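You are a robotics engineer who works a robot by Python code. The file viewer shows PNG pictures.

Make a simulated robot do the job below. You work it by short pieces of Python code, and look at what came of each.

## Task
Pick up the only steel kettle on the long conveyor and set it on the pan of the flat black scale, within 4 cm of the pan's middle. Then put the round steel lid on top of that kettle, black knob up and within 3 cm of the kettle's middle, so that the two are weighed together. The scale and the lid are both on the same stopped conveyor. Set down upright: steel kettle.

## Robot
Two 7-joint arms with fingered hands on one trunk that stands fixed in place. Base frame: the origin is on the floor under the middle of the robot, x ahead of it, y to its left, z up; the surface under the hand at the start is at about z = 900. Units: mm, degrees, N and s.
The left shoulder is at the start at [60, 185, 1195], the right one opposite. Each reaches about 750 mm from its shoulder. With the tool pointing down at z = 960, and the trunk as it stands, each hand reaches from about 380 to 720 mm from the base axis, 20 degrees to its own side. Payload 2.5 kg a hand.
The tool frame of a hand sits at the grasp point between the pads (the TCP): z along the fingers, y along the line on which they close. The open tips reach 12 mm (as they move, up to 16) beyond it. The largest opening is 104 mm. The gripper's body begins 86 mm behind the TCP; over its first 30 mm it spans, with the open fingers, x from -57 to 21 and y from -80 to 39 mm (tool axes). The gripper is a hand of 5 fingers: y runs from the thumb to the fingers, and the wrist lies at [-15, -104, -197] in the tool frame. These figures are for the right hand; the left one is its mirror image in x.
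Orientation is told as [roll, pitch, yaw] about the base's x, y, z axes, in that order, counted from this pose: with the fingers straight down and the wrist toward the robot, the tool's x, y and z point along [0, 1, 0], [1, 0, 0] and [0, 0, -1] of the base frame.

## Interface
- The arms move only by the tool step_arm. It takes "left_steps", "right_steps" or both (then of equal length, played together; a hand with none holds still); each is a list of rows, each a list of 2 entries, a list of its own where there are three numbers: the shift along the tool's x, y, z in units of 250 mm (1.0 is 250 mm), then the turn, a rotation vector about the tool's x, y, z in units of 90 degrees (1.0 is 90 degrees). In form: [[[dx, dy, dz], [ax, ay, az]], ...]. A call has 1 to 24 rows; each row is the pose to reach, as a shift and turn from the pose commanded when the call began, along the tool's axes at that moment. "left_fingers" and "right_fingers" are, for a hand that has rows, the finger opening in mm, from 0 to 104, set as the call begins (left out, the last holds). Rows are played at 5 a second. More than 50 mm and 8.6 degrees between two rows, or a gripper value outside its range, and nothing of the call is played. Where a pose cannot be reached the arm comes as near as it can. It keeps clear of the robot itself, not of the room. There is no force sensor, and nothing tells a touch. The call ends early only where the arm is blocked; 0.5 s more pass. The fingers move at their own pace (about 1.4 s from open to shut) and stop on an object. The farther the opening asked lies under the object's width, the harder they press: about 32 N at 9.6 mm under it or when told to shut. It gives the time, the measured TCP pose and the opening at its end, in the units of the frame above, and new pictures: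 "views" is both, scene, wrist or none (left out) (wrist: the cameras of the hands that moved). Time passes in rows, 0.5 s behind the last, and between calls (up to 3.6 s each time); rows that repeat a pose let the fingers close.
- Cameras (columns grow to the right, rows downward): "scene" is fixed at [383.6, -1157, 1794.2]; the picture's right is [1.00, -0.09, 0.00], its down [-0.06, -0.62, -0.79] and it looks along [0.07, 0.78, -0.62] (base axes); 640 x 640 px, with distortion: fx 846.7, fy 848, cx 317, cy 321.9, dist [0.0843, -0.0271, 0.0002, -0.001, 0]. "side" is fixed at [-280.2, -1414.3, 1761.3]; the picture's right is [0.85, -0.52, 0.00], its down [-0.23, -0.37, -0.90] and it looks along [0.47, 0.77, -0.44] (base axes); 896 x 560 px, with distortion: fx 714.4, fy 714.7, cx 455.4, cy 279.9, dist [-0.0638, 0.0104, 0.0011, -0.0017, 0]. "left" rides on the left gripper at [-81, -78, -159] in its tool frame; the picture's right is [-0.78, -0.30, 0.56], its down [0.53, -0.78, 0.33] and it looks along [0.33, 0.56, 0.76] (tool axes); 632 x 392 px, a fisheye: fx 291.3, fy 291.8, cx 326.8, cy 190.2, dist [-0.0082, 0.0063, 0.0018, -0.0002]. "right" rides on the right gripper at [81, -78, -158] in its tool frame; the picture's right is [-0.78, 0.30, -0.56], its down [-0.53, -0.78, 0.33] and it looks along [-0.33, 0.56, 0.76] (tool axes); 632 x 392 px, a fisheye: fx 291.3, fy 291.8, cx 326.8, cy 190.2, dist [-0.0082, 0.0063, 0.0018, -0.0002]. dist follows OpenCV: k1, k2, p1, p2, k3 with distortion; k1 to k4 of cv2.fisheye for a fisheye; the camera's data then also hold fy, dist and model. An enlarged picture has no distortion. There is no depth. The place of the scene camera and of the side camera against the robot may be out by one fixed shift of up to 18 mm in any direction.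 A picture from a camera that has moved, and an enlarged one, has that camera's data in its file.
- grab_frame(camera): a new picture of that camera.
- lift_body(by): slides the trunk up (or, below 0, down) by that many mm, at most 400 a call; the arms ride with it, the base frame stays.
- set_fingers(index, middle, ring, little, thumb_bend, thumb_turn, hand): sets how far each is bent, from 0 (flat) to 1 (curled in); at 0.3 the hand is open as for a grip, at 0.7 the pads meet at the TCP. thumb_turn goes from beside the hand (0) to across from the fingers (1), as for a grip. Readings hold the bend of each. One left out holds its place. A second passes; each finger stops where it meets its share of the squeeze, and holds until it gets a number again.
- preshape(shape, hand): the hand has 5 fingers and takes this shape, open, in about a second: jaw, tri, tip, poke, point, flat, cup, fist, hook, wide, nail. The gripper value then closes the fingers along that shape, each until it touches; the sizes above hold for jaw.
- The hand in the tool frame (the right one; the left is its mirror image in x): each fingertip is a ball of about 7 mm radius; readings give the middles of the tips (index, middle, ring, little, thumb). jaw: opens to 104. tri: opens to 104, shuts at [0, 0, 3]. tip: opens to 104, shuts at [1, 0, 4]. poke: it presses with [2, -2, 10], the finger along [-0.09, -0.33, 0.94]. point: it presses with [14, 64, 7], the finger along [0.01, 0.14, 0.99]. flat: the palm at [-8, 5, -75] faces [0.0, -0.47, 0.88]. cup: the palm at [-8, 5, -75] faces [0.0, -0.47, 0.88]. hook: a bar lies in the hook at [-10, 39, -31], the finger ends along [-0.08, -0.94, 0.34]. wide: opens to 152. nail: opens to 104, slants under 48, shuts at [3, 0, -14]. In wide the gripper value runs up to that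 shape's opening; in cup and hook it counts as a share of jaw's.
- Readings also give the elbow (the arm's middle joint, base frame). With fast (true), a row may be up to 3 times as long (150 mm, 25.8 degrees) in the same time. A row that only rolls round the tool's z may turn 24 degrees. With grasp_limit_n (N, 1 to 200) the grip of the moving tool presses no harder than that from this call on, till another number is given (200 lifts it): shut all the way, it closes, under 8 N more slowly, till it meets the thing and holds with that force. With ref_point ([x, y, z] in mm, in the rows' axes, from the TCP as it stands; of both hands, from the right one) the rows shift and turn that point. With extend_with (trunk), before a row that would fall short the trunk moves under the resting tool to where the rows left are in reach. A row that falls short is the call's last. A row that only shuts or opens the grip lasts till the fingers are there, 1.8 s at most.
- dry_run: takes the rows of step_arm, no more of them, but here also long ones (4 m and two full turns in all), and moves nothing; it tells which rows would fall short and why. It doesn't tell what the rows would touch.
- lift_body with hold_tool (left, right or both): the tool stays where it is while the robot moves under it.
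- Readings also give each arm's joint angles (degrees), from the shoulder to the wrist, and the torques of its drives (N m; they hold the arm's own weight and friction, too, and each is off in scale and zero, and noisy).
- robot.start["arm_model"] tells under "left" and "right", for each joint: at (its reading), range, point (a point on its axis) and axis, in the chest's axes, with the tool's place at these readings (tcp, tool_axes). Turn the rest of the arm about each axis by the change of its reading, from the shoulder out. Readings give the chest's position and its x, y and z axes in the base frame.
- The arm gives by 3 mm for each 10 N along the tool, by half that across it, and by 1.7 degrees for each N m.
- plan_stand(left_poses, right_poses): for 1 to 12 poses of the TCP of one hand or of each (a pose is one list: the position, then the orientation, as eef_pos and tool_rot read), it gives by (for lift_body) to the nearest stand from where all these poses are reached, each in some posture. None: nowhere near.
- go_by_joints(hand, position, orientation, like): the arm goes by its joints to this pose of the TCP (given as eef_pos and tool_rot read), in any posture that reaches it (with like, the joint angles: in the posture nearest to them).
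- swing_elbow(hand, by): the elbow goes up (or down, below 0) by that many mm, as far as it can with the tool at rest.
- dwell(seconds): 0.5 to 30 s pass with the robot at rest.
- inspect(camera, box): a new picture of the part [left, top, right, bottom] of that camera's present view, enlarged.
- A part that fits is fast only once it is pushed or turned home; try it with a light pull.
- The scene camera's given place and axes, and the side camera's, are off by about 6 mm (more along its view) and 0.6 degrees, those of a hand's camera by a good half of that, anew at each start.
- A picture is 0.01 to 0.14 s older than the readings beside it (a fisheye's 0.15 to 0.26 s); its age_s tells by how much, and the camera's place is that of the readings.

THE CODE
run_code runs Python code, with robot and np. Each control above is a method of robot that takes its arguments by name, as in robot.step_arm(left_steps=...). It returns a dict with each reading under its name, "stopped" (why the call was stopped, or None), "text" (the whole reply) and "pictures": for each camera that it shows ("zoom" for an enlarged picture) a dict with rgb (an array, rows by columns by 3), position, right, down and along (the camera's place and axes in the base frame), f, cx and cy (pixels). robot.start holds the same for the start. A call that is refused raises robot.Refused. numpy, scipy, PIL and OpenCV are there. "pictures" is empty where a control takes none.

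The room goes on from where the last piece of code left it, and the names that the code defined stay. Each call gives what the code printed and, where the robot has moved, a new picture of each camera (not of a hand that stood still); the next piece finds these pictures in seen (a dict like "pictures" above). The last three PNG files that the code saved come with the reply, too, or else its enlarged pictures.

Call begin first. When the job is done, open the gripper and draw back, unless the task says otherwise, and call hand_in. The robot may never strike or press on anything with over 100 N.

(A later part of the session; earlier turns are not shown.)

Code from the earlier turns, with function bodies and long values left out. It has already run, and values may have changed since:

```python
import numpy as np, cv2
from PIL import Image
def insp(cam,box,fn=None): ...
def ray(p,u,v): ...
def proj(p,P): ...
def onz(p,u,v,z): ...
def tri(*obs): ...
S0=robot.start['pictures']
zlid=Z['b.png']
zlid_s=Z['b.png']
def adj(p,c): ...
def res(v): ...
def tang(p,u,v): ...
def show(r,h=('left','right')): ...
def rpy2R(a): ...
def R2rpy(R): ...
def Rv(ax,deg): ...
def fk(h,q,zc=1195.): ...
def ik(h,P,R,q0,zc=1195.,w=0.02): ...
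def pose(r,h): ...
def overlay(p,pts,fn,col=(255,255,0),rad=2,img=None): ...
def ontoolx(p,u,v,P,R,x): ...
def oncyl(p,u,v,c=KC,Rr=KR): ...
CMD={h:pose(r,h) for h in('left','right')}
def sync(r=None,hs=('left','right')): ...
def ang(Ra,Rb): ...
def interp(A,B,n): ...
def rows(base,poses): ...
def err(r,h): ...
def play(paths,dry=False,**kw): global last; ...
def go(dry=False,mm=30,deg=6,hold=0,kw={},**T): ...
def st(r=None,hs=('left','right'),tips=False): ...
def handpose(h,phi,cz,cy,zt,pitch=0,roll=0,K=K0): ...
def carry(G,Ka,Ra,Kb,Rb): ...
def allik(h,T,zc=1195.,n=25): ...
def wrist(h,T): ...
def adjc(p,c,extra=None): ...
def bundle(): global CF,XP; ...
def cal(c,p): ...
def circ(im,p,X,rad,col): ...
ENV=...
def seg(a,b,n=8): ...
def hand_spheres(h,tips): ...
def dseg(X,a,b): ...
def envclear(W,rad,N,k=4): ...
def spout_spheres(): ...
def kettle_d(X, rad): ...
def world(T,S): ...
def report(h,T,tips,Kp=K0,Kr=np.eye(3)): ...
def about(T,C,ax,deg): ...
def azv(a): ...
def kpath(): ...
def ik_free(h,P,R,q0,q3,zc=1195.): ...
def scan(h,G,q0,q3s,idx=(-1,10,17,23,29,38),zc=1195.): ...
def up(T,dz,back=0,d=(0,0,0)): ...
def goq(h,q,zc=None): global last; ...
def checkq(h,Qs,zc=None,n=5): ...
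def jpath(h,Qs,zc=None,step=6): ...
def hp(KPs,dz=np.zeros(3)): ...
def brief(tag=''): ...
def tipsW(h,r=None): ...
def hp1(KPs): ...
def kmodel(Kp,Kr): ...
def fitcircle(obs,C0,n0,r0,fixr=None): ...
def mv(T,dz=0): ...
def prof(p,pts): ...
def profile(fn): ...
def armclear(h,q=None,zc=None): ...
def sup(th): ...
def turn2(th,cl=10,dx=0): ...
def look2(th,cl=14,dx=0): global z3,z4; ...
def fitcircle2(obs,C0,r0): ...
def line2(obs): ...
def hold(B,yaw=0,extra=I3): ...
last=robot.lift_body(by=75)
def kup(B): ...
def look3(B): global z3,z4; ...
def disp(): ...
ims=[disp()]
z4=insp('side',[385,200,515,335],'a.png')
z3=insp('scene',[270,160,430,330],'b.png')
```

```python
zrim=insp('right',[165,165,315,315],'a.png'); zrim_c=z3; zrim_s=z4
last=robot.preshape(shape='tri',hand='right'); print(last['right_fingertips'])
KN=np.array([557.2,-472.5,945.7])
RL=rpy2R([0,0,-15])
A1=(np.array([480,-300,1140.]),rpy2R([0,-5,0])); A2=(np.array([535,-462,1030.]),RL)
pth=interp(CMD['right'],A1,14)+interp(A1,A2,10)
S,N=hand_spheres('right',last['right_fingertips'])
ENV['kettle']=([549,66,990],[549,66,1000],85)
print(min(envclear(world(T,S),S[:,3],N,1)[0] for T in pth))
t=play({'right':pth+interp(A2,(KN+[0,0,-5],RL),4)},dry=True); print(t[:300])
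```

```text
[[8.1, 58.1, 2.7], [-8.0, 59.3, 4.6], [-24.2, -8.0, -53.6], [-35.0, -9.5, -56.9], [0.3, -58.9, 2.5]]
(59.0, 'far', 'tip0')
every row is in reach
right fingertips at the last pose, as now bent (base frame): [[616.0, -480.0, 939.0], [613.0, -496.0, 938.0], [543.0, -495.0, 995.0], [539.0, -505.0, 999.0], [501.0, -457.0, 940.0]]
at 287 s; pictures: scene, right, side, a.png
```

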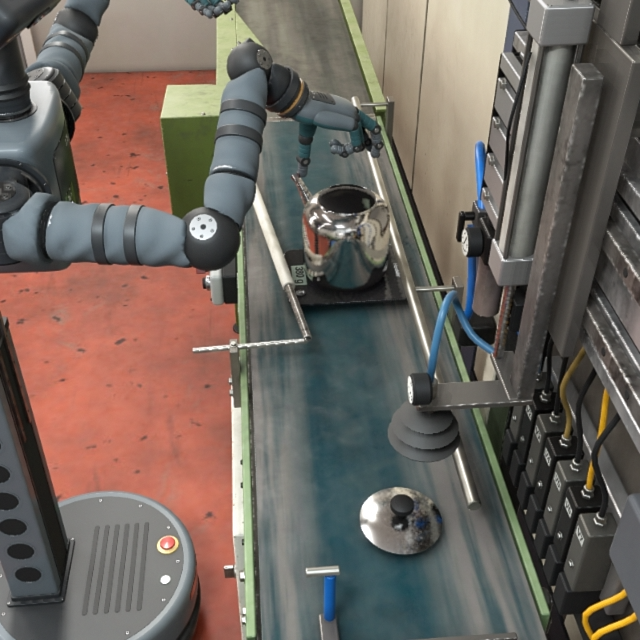

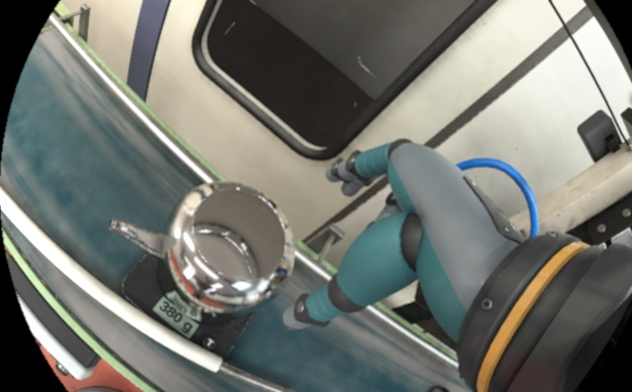

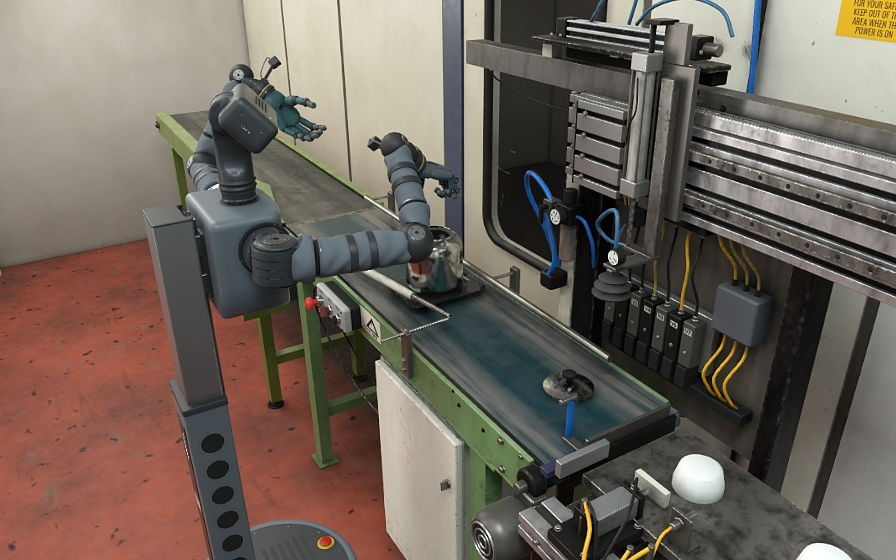

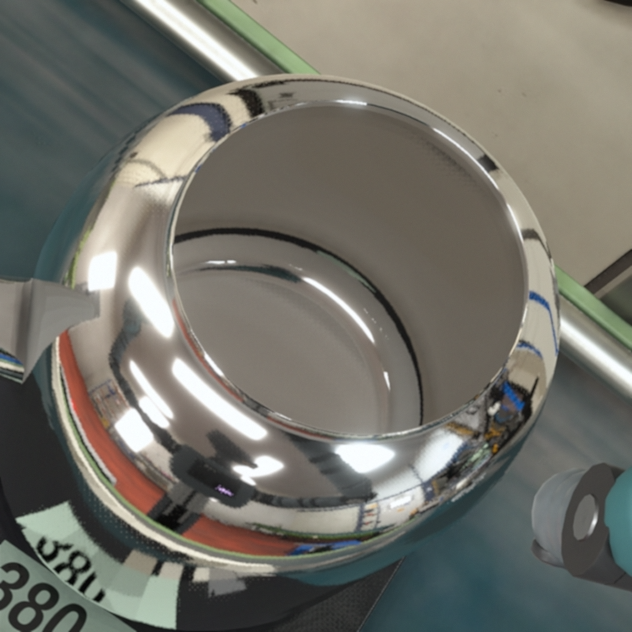

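```python
oR=(cal('right',zrim),[(171,250),(183,320),(235,392),(310,430),(385,436),(460,408),(512,350),(531,275),(515,195),(460,132),(380,99),(305,97),(235,127),(186,182)])
oC=(cal('scene',zrim_c),[(196,148),(212,180),(255,199),(310,205),(370,195),(408,172),(420,143),(398,110),(350,95),(300,91),(250,98),(210,120)])
oS=(cal('side',zrim_s),[(385,109),(420,112),(450,123),(462,141),(445,161),(400,171)])
RIM,nr,rr,e=fitcircle2([oR,oC,oS],np.array([549,66,1069.]),48.5); print(RIM.round(1),nr.round(3),rr,e)
print(fitcircle2([oC,oS],np.array([549,66,1069.]),48.5)); print(fitcircle2([oR,oC],np.array([549,66,1069.]),48.5))
play({'right':pth[:14]},right_fingers=62); brief(); print(armclear('right'))
play({'right':pth[14:]+[pth[-1]]}); st(hs=['right'],tips=True); print(armclear('right'))
zk=insp('right',[220,170,390,340],'a.png'); zks2=insp('side',[505,290,625,415],'b.png')
```

```text
[ 548.1   70.2 1065.8] [-0.026 -0.006  1.   ] 49.65271514682156 1.991872595708507
(array([ 547.77240056,   72.9128004 , 1064.24097922]), array([-0.02166042, -0.00274038,  0.99976163]), np.float64(50.16502099005399), np.float64(1.9238450640143439))
(array([ 547.84824481,   70.11288806, 1066.58535726]), array([-0.04499979, -0.00387641,  0.99897948]), np.float64(49.465566327339694), np.float64(1.2697551967068412))
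 290.7 1203.7 l e[0.8, 2.0, 0.2] r[-0.2, 0.1, -0.0] q[112, 89, -54, 88, 123, -101, 126] el[75, 456, 1220]
    r e[0.7, -0.7, 2.3] r[0.2, -0.0, -0.4] q[70, 65, -36, 106, 68, -91, 30] el[183, -424, 1177]
[(249, 'carr2'), (259, 'cup')]
t 294.0 stopped None chest [3.3, 1.0, 1204.0]
right [535.6, -462.6, 1032.3] [0.1, -0.2, -15.4] err [ 0.6 -0.6  2.3] [ 0.  -0.2 -0.4] gap 62.1 elbow [182.5, -418.6, 1154.3] 
   q [61.5, 63.2, -38.4, 70.0, 60.5, -72.5, 12.8] tau [11.16, 4.99, 3.49, 1.62, -0.22, 1.09, 0.06]
   bend [0.46, 0.46, 0.95, 0.96, 0.46, 0.99] tips [[9.0, 38.1, 4.3], [-8.5, 38.0, 3.8], [-25.4, -6.6, -55.2], [-36.4, -7.8, -62.2], [1.0, -39.3, 2.5]]
[(107, 'cup'), (154, 'cyl')]
at 294 s; pictures: scene, right, side, a.png, b.png
```

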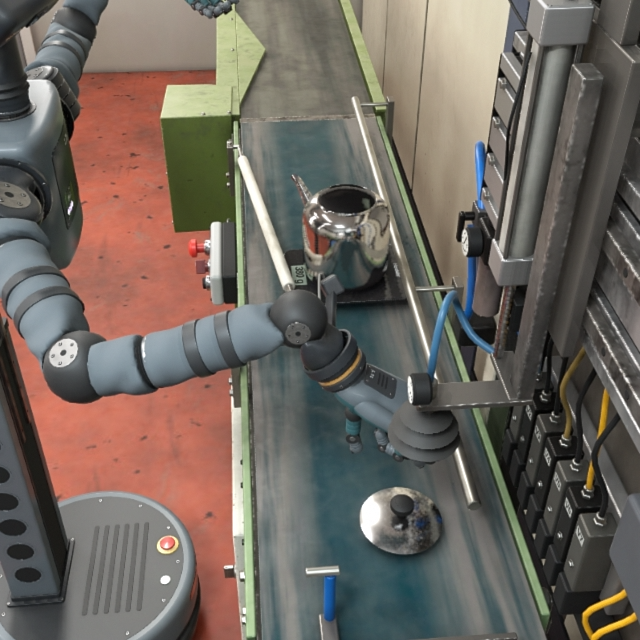

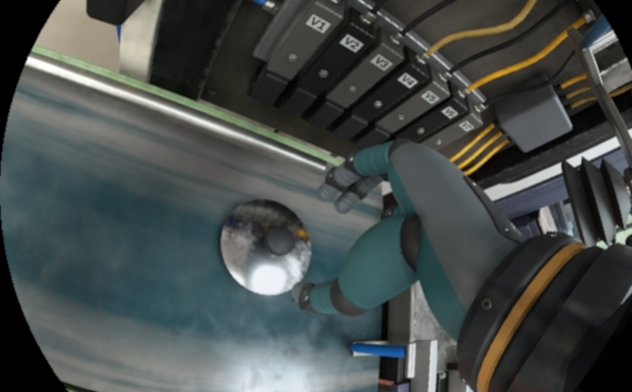

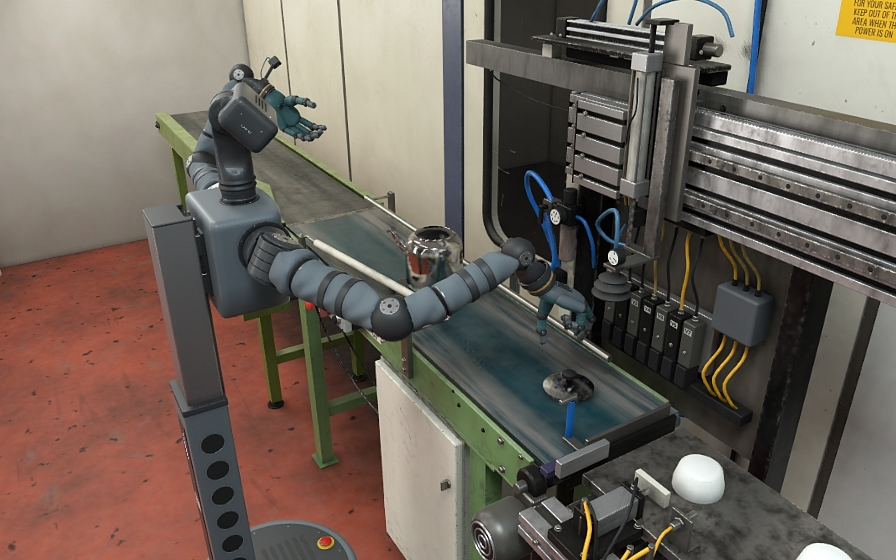

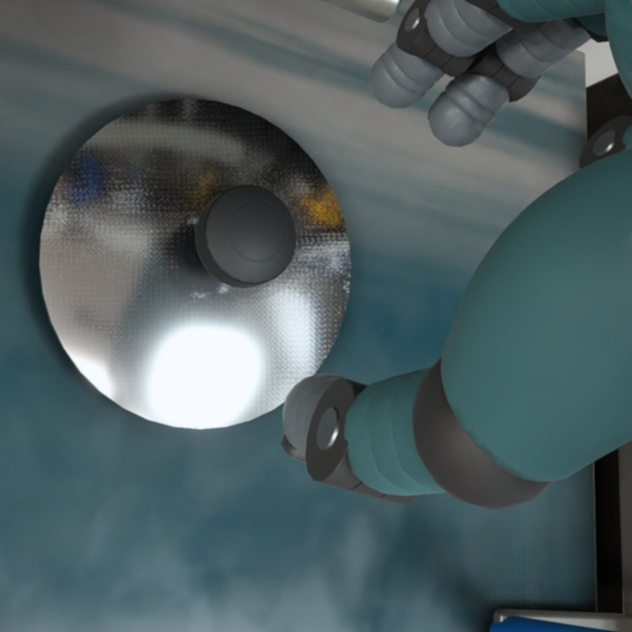

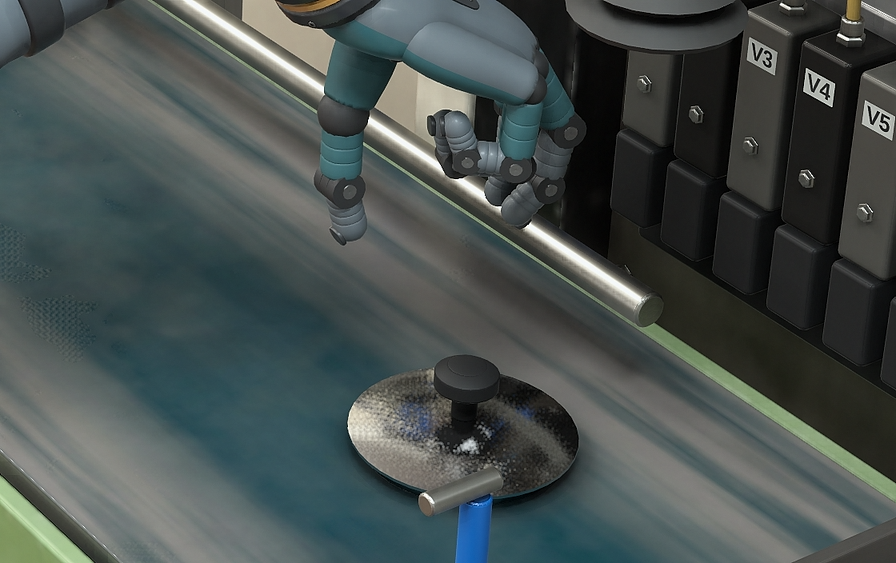

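```python
print('knob',tri((cal('right',zk),255,231),(cal('side',zks2),468,366),(cal('scene',zlid),334,209)),onz(cal('right',zk),255,231,945.7).round(1))
oL=[(cal('right',zk),[(40,260),(75,160),(185,97),(300,150),(351,270),(320,370),(200,429),(85,380)]),(cal('side',zlid_s),[(171,300),(220,215),(330,178),(600,222),(693,335),(640,425),(260,418)]),(cal('scene',zlid),[(85,315),(150,178),(310,132),(490,200),(566,335),(480,478),(335,516),(160,455)])]
print('lid edge',fitcircle2(oL,np.array([557,-472,910.]),54))
oK=[(cal('right',zk),[(206,235),(250,185),(295,235),(250,283)]),(cal('side',zlid_s),[(367,182),(443,143),(516,188),(440,224)]),(cal('scene',zlid),[(265,222),(333,172),(401,228),(330,277)])]
print('knob edge',fitcircle2(oK,np.array([557,-472,942.]),15))
go(right=(np.array([557,-472,970.]),RL),mm=10,hold=1); st(hs=['right'])
zk=insp('right',[250,170,390,320],'a.png'); zks2=insp('side',[520,320,620,415],'b.png'); zkc=insp('scene',[340,420,460,560],'c.png')
```

```text
knob (array([ 558.2, -471. ,  944. ]), [0.3, 0.7, 0.8]) [ 557.8 -470.   945.7]
lid edge (array([ 557.66619018, -471.76124985,  908.7453685 ]), array([ 0.00493264, -0.01015278,  0.99993629]), np.float64(52.77261710132433), np.float64(1.2427707705392996))
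knob edge (array([ 558.02567787, -471.54666979,  940.52990686]), array([-0.03161248, -0.00107188,  0.99949963]), np.float64(14.617425103767541), np.float64(0.8853144168560441))
t 295.8 stopped None chest [3.7, 0.9, 1204.0]
right [557.5, -474.6, 970.8] [0.2, -0.1, -15.4] err [ 0.5 -2.6  0.8] [ 0.2 -0.1 -0.4] gap 62.1 elbow [201.1, -409.3, 1134.1] 
   q [58.4, 57.0, -39.3, 58.1, 59.0, -62.9, 7.3] tau [12.15, 6.11, 3.16, 2.2, -0.1, 1.28, 0.03]
at 296 s; pictures: scene, right, side, a.png, b.png, c.png
```

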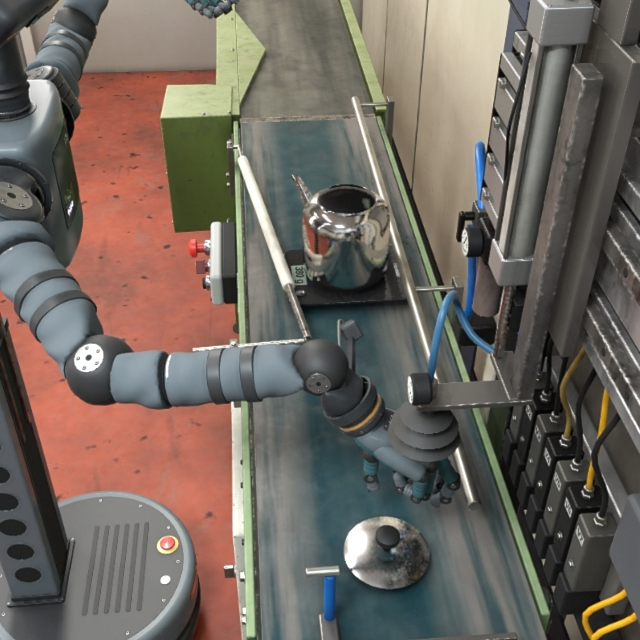

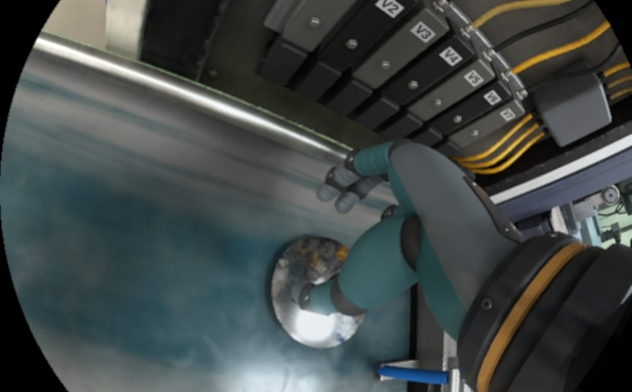

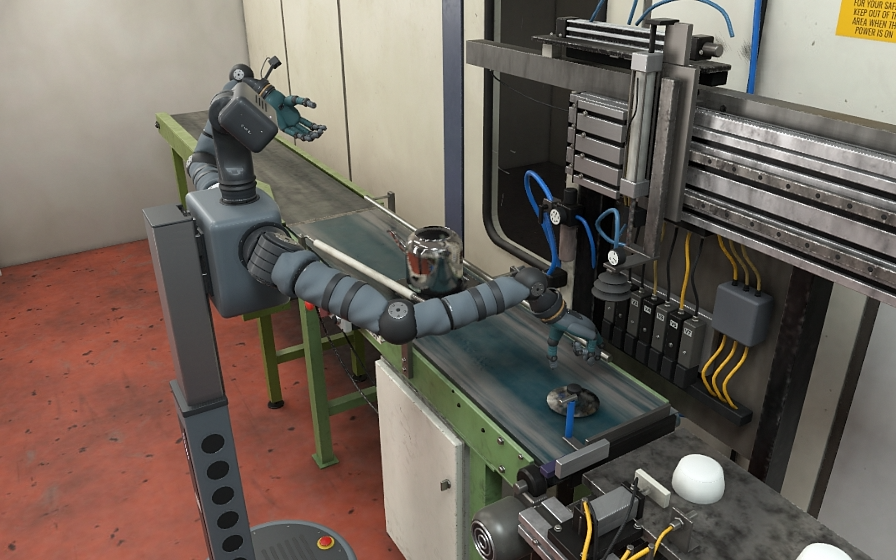

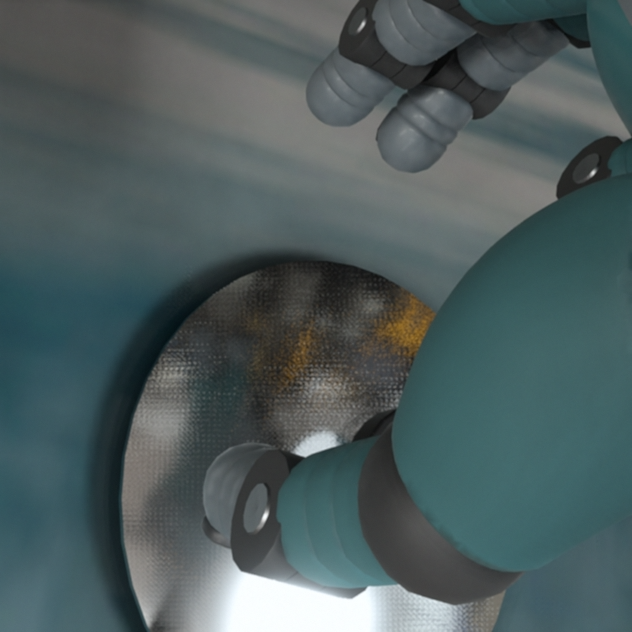

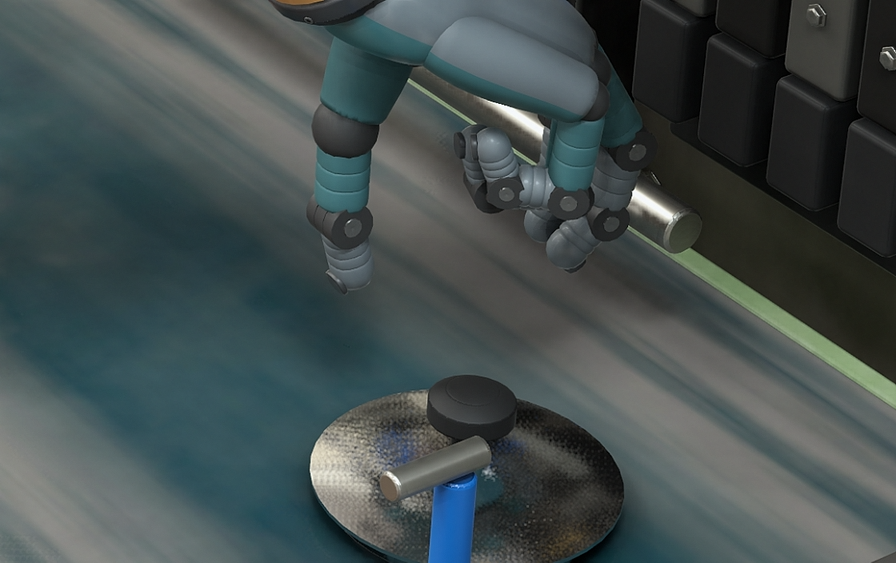

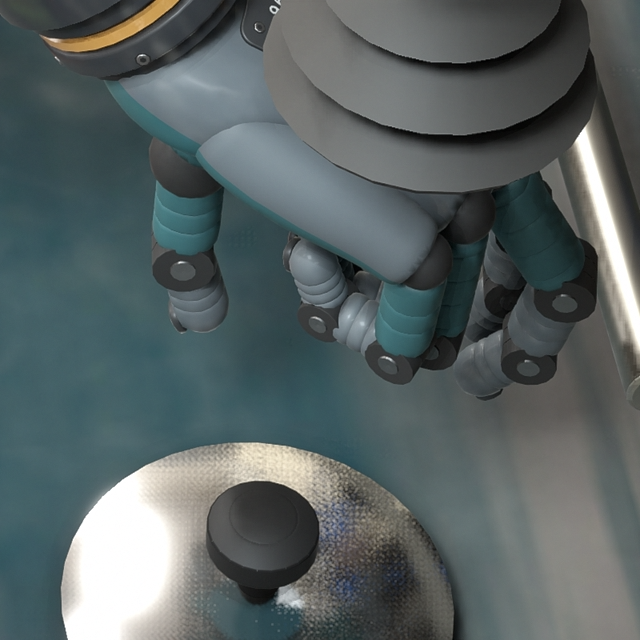

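```python
print('knob now',tri((cal('side',zks2),473,393),(cal('scene',zkc),264,513)))
a=robot.grab_frame(camera='scene')['pictures']['scene']['rgb'].astype(float)
last=robot.dwell(seconds=3)
b=robot.grab_frame(camera='scene')['pictures']['scene']['rgb'].astype(float)
def shift(a,b,box):
    x0,y0,x1,y1=box; return np.round(cv2.phaseCorrelate(a[y0:y1,x0:x1].mean(2),b[y0:y1,x0:x1].mean(2))[0],2)
print('lid shift px',shift(a,b,(335,510,440,595)),'scale',shift(a,b,(280,180,410,310)),'scale edge vs start',shift(S0['scene']['rgb'].astype(float),b,(285,284,320,312)))
zks2=insp('side',[520,340,620,435],'b.png'); zkc=insp('scene',[330,490,445,605],'c.png'); Image.fromarray(disp()).save('a.png')
```

```text
knob now (array([ 531.6, -518.5,  944.8]), [0.5, 0.5])
lid shift px [-0.    0.01] scale [0.5  0.52] scale edge vs start [-0.08 -0.04]
at 299 s; pictures: scene, side, b.png, c.png, a.png
```

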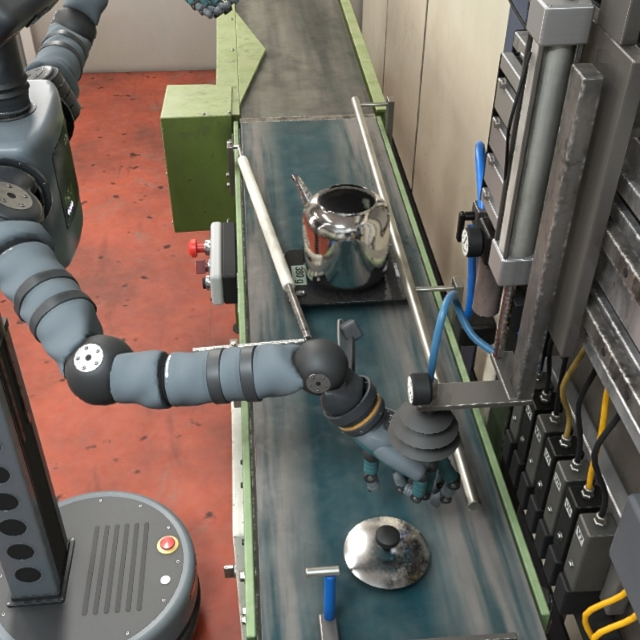

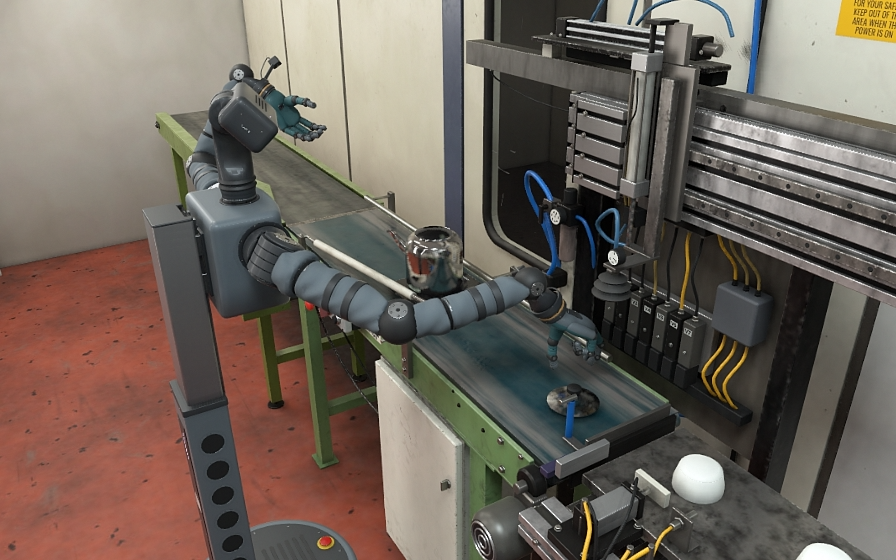

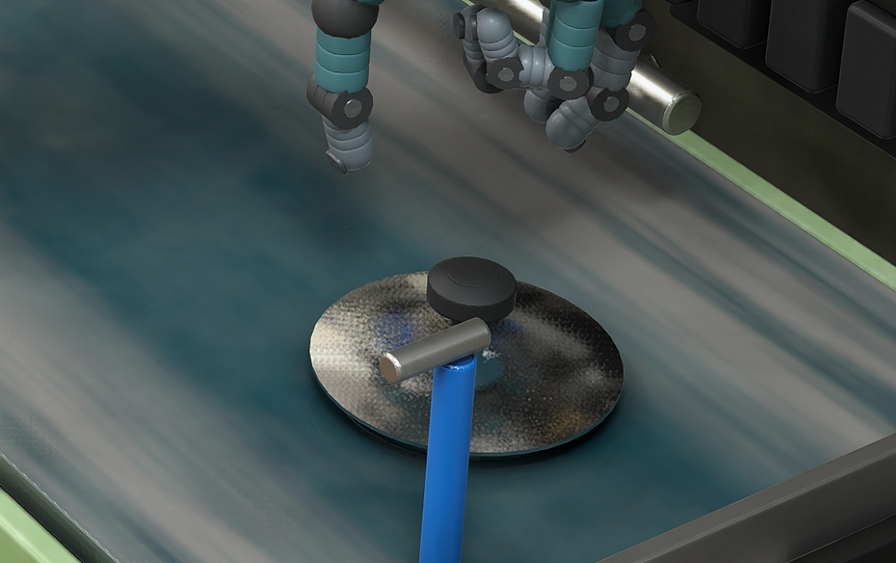

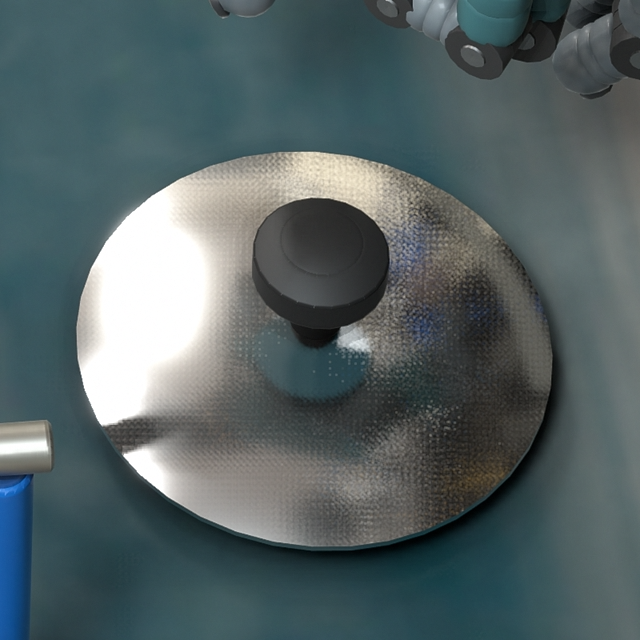

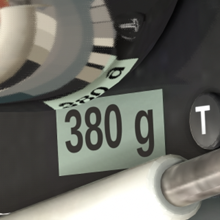

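```python
KN=tri((cal('side',zks2),473,275),(cal('scene',zkc),321,238))[0]; print(KN)
RL=rpy2R([0,0,-20]); S,N=hand_spheres('right',last['right_fingertips']); ENV.pop('knob')
T1=(np.array([KN[0],KN[1]+2,968.]),RL); T2=(np.array([KN[0],KN[1]+2,941.]),RL)
print(envclear(world(T1,S),S[:,3],N),envclear(world(T2,S),S[:,3],N),go(dry=True,right=T2)[:100])
go(right=T1,mm=10,deg=3,hold=1); st(hs=['right']); print(armclear('right'))
zk=insp('right',[250,170,390,320],'a.png'); zks2=insp('side',[520,340,620,435],'b.png'); zkc=insp('scene',[330,470,445,605],'c.png')
```

```text
[ 531.2 -519.   945.1]
[(51.6, 'far', 'dist0'), (56.7, 'belt', 'tip0'), (61.6, 'cup', 'flange'), (62.6, 'sens', 'tip3')] [(29.7, 'belt', 'tip0'), (46.0, 'far', 'prox0'), (48.1, 'sens', 'palm'), (75.7, 'cup', 'flange')] every row is in reach
right fingertips at the last pose, as now bent (base frame): [[570.0, -522.0, 
t 300.6 stopped None chest [3.1, -1.9, 1201.5]
right [531.2, -518.0, 968.7] [0.1, 0.1, -20.0] err [ 0.  -1.   0.7] [ 0.1  0.1 -0. ] gap 62.1 elbow [184.7, -420.2, 1143.8] 
   q [57.4, 62.4, -40.5, 56.6, 62.6, -61.1, 7.0] tau [11.59, 6.13, 3.04, 1.78, -0.2, 1.08, 0.07]
[(75, 'cup'), (134, 'sens')]
at 301 s; pictures: scene, right, side, a.png, b.png, c.png
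```

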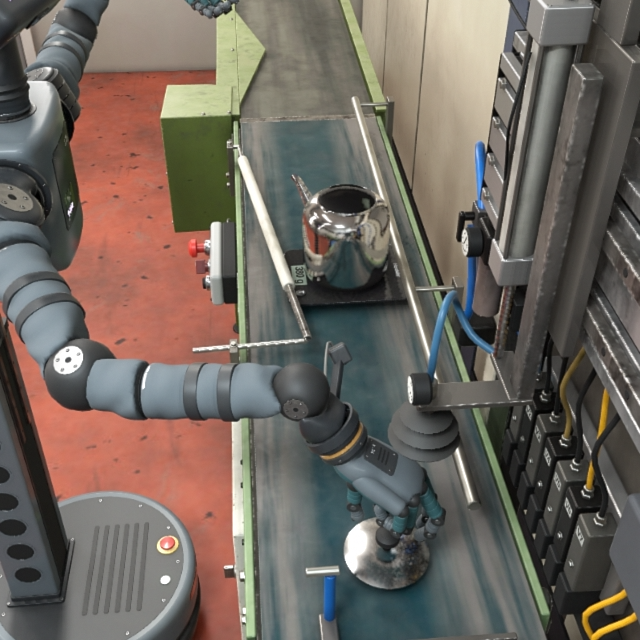

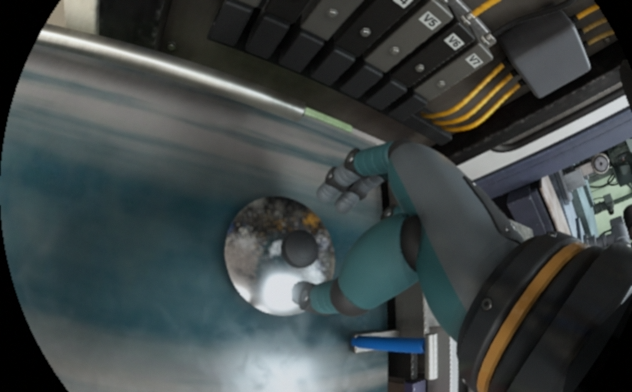

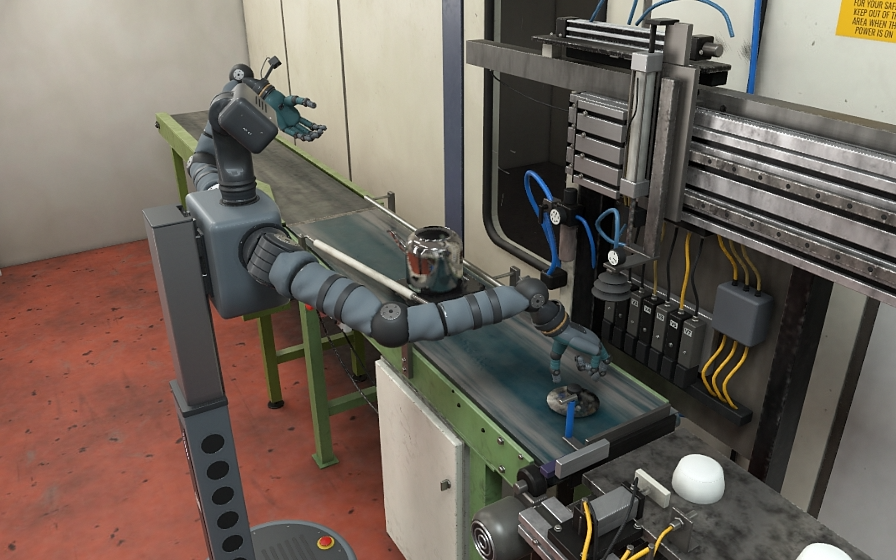

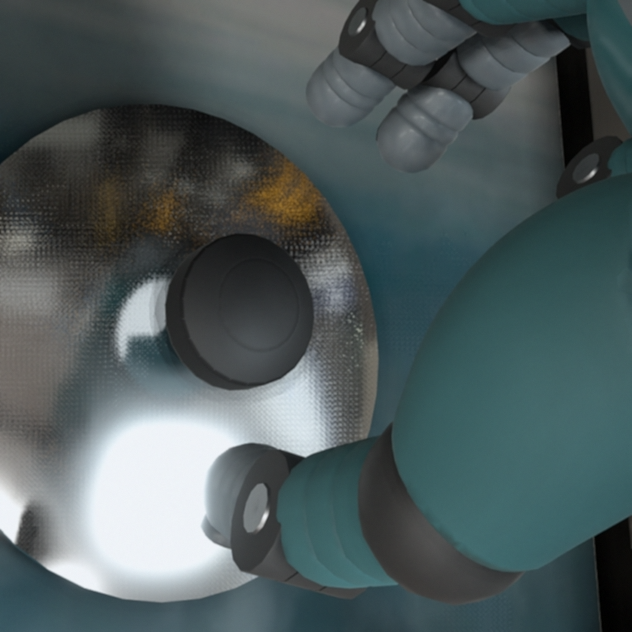

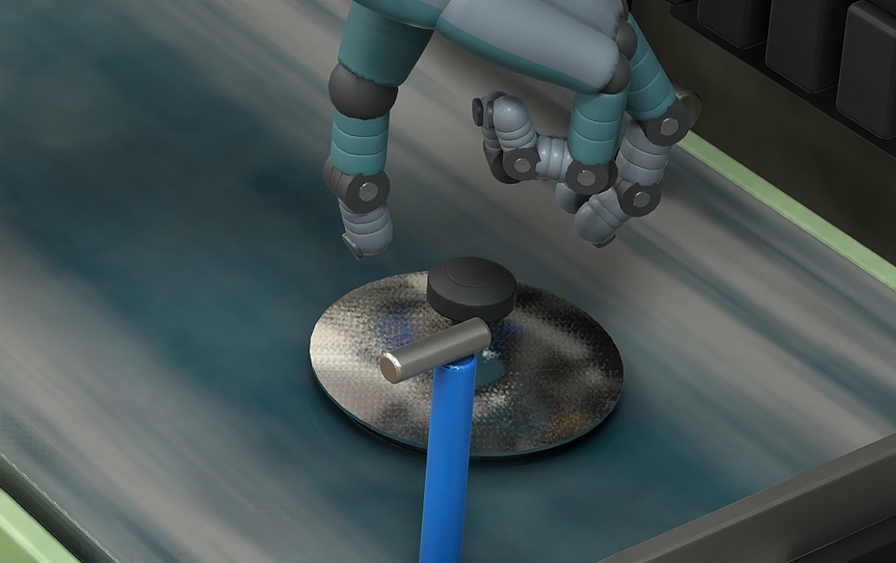

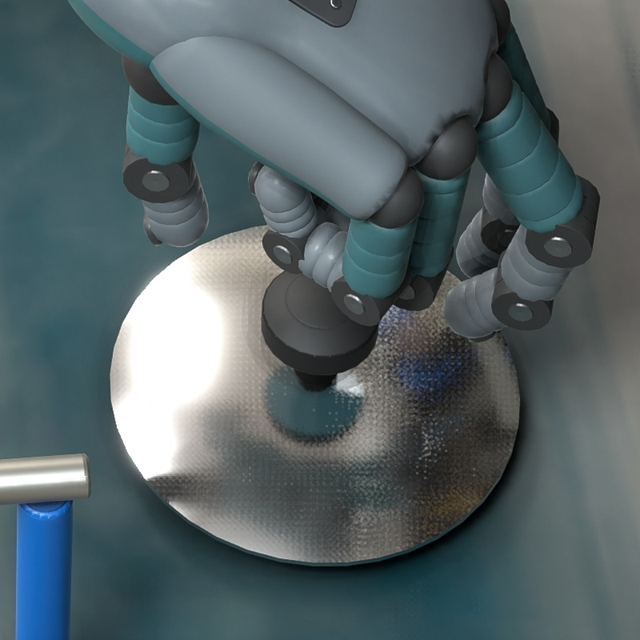

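```python
kn=tri((cal('right',zk),258,304),(cal('side',zks2),473,275),(cal('scene',zkc),320,303)); print(kn)
th=tri((cal('side',zks2),369,232),(cal('scene',zkc),180,220),(cal('right',zk),255,495)); mi=tri((cal('side',zks2),598,220),(cal('scene',zkc),473,310),(cal('right',zk),412,137))
print(th,mi,tipsW('right')[[4,1]].round(1))
off=(tipsW('right')[4]-th[0]+tipsW('right')[1]-mi[0])/2; print('offset',off)
tgt=kn[0]+np.clip(off,-3,3); tgt[2]-=4.5; e=err(last,'right')[0]
go(right=(tgt-e,RL),mm=5,hold=1); st(hs=['right'])
zk=insp('right',[250,170,390,320],'a.png'); zks2=insp('side',[520,340,620,435],'b.png')
```

```text
(array([ 531.9, -518.9,  944. ]), [0.9, 0.2, 1.1])
(array([ 496. , -507.1,  966.7]), [0.8, 0.8, 0.6]) (array([ 565.1, -540.6,  966. ]), [1.1, 0.9, 0.5]) [[ 494.6 -503.6  966.3]
 [ 564.  -539.   964.8]]
offset [-1.24666946  2.55552128 -0.80540091]
t 302.5 stopped None chest [3.0, -1.9, 1201.5]
right [532.2, -516.6, 940.9] [0.1, -0.1, -20.4] err [ 1.5 -1.3  2.9] [ 0.1 -0.1 -0.4] gap 62.1 elbow [180.8, -415.2, 1132.3] 
   q [53.0, 61.6, -40.5, 56.1, 62.6, -56.5, 8.1] tau [11.34, 6.69, 3.22, 1.61, -0.11, 1.05, -0.05]
at 302 s; pictures: scene, right, side, a.png, b.png
```

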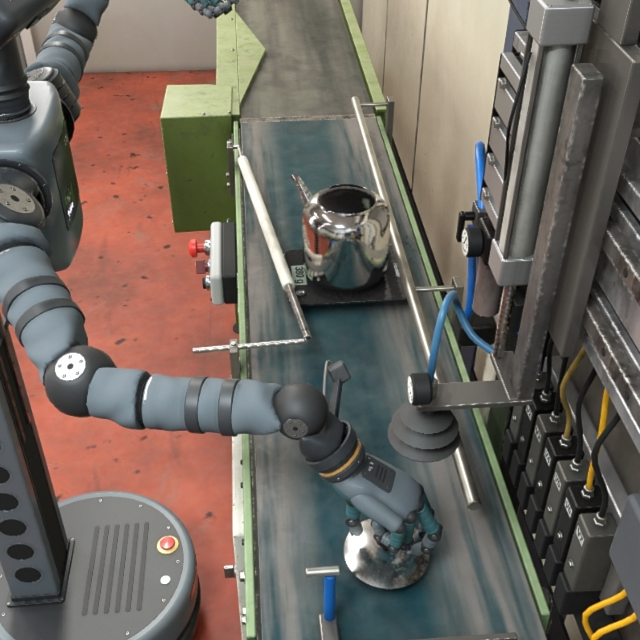

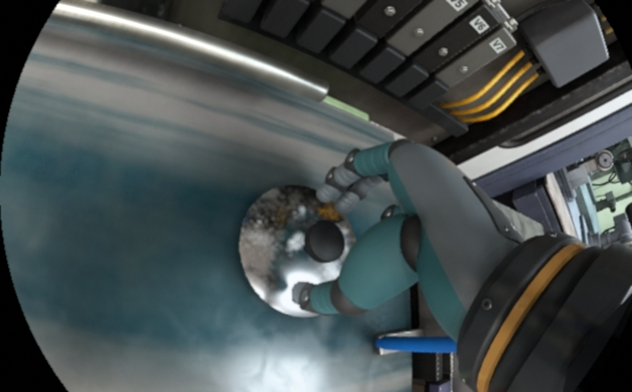

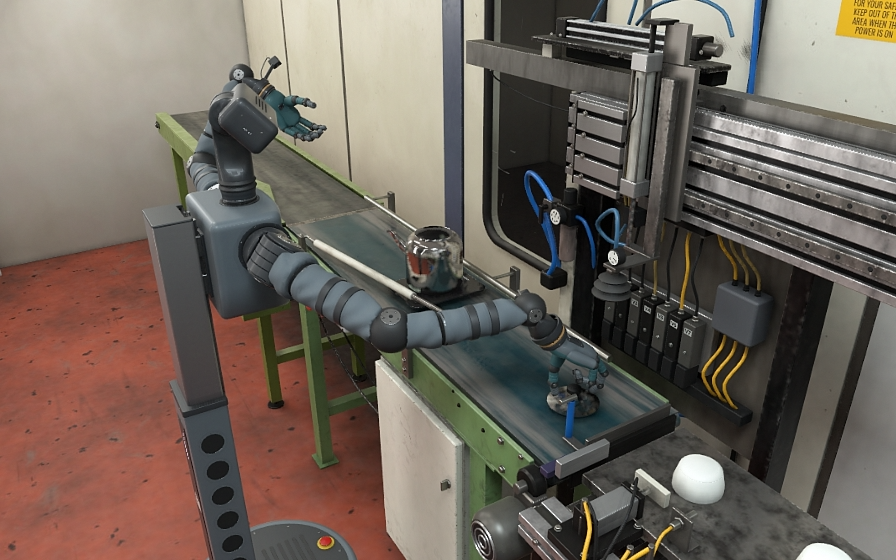

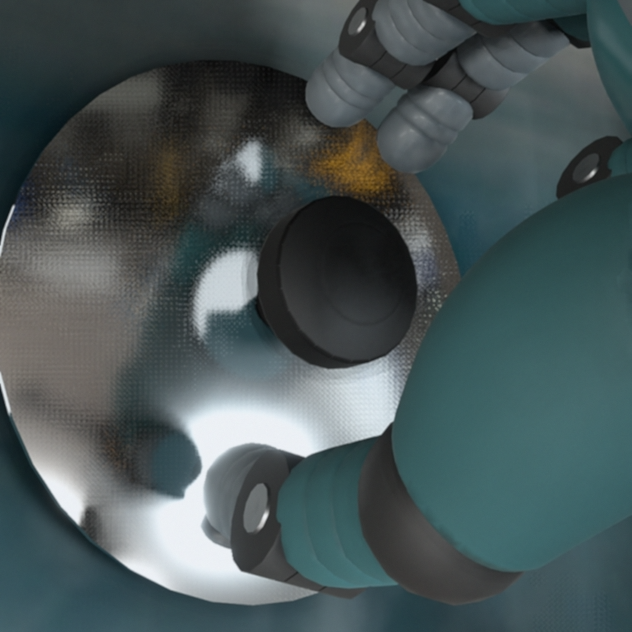

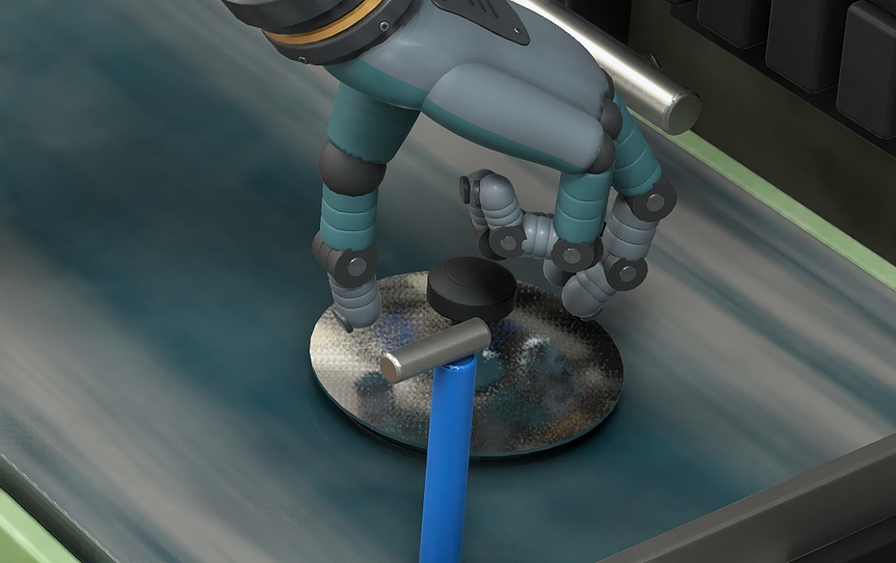

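```python
play({'right':[CMD['right']]*2},right_fingers=38,grasp_limit_n=14)
play({'right':[CMD['right']]*6},right_fingers=0); st(hs=['right'],tips=True)
insp('right',[250,170,390,320],'a.png')
Pg=pose(last,'right')
go(right=up(CMD['right'],25),mm=5,hold=1); st(hs=['right'],tips=True)
zks2=insp('side',[520,330,620,425],'b.png'); zkc=insp('scene',[330,470,445,605],'c.png')
```

```text
t 306.1 stopped None chest [3.1, -2.0, 1201.5]
right [532.4, -516.4, 940.8] [0.2, -0.1, -20.4] err [ 1.7 -1.1  2.8] [ 0.2 -0.2 -0.4] gap 21.0 elbow [180.8, -415.2, 1132.3] 
   q [53.0, 61.6, -40.5, 56.1, 62.6, -56.5, 8.1] tau [11.1, 7.91, 3.27, 1.74, -0.07, 1.23, 0.03]
   bend [0.62, 0.61, 1.0, 1.0, 0.62, 1.0] tips [[9.0, 17.6, 3.9], [-9.3, 17.7, 4.3], [-24.2, -7.4, -64.2], [-36.1, -6.4, -69.1], [-0.3, -20.3, 2.7]]
t 307.4 stopped None chest [3.1, -2.0, 1201.5]
right [529.5, -515.6, 965.9] [0.2, -0.1, -20.4] err [-1.2 -0.3  2.9] [ 0.2 -0.2 -0.4] gap 20.6 elbow [182.3, -417.5, 1138.9] 
   q [55.9, 62.6, -39.9, 57.8, 62.1, -60.5, 8.4] tau [11.34, 7.41, 3.27, 1.77, -0.13, 1.2, 0.05]
   bend [0.63, 0.61, 1.0, 1.0, 0.61, 1.0] tips [[9.0, 17.6, 3.9], [-8.8, 19.0, 5.4], [-24.1, -4.8, -65.8], [-37.0, -6.0, -70.0], [0.1, -19.2, 3.2]]
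at 307 s; pictures: scene, right, side, a.png, b.png, c.png
```

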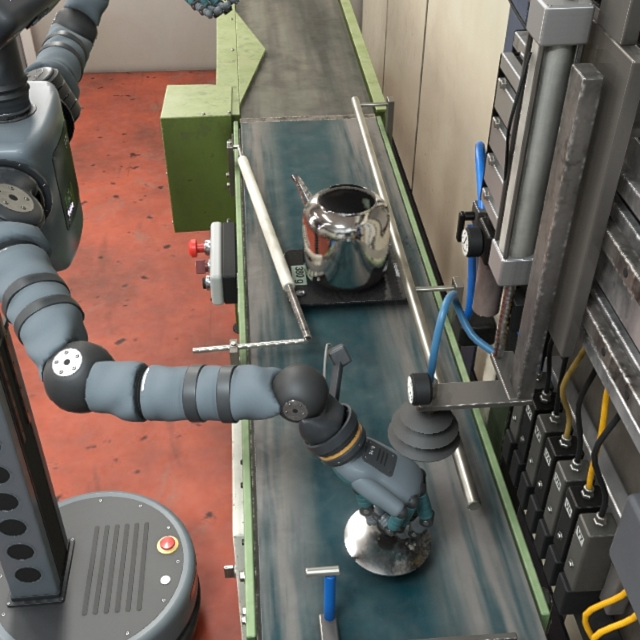

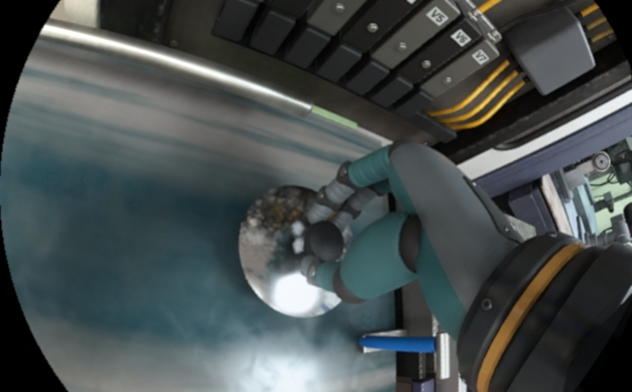

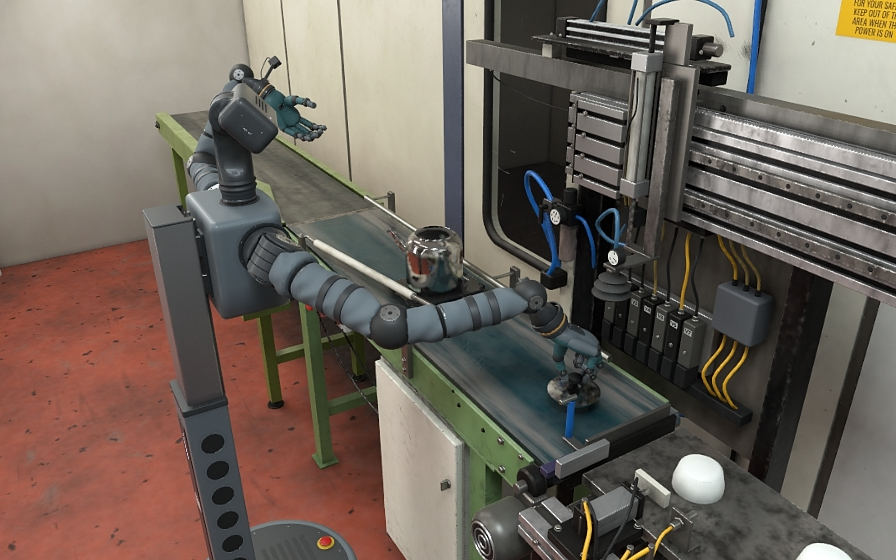

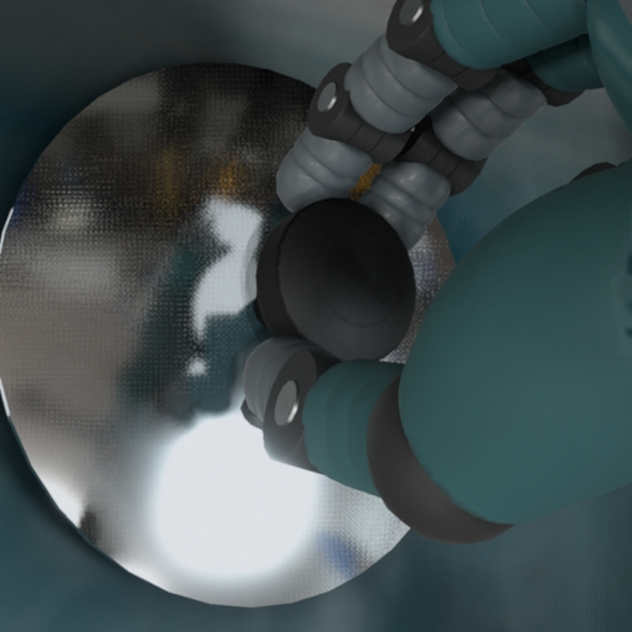

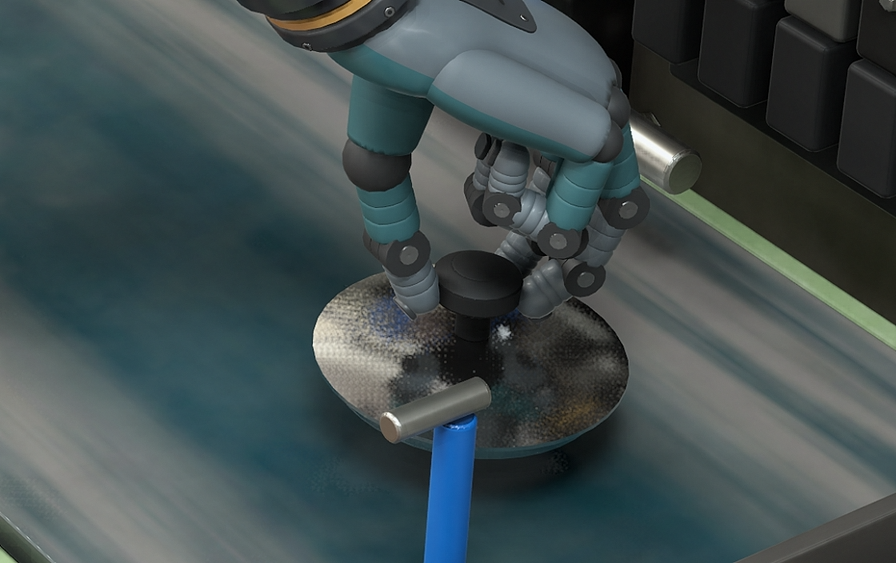

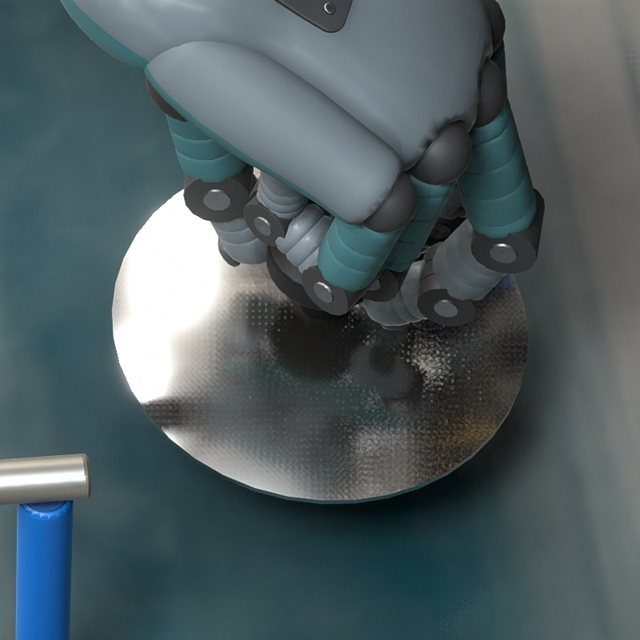

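```python
RL2=rpy2R([0,0,8])
W=[(np.array([500,-420,1030.]),rpy2R([0,0,-15])),(np.array([470,-260,1150.]),rpy2R([0,0,-3])),(np.array([500,-60,1160.]),rpy2R([0,0,5])),(np.array([546,70,1145.]),RL2)]
pth=interp(CMD['right'],W[0],10)+interp(W[0],W[1],12)+interp(W[1],W[2],12)+interp(W[2],W[3],12)
S,N=hand_spheres('right',last['right_fingertips']); S=np.r_[S,[[50*np.cos(a),50*np.sin(a),35,7] for a in np.linspace(0,6.28,16)]]; N=N+['lid']*16
ENV.pop('kettle'); cl=min(envclear(world(T,S),S[:,3],N,1)[0] for T in pth); print(cl)
t=play({'right':pth},dry=True); print(t[:200]); assert t.startswith('every') and cl[0]>20
play({'right':pth[:22]}); brief(); print(last['right_finger_gap'])
play({'right':pth[22:]+[pth[-1]]}); st(hs=['right'],tips=True)
zR=insp('right',[190,150,400,360],'a.png'); zS=insp('side',[395,185,480,265],'b.png'); zC=insp('scene',[295,135,400,240],'c.png')
```

```text
(27.7, 'belt', 'lid')
every row is in reach
right fingertips at the last pose, as now bent (base frame): [[565.0, 81.0, 1143.0], [569.0, 63.0, 1142.0], [547.0, 44.0, 1212.0], [548.0, 32.0, 1217.0], [530.0, 67.0, 1144.0]]
 312.8 1203.7 l e[1.3, 0.5, 0.7] r[-0.2, 0.1, -0.1] q[112, 89, -54, 88, 123, -101, 126] el[73, 456, 1221]
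    r e[1.5, 0.5, 1.2] r[-0.1, 0.1, -0.7] q[77, 55, -38, 106, 65, -104, 38] el[223, -398, 1183]
20.3
t 318.4 stopped None chest [5.0, 1.7, 1202.0]
right [550.5, 70.9, 1146.1] [0.0, -0.4, 7.4] err [4.5 0.9 1.1] [ 0.1 -0.4 -0.6] gap 20.3 elbow [327.3, -161.0, 1237.3] 
   q [95.2, -1.0, -63.8, 64.6, 52.1, -92.9, 49.8] tau [14.45, 0.66, 2.97, 0.94, -0.59, 0.88, 0.04]
   bend [0.63, 0.62, 1.0, 1.0, 0.61, 1.0] tips [[7.5, 15.8, 4.8], [-9.2, 18.8, 3.4], [-24.1, -4.8, -65.8], [-37.0, -6.0, -70.0], [0.2, -19.9, 2.8]]
at 318 s; pictures: scene, right, side, a.png, b.png, c.png
```

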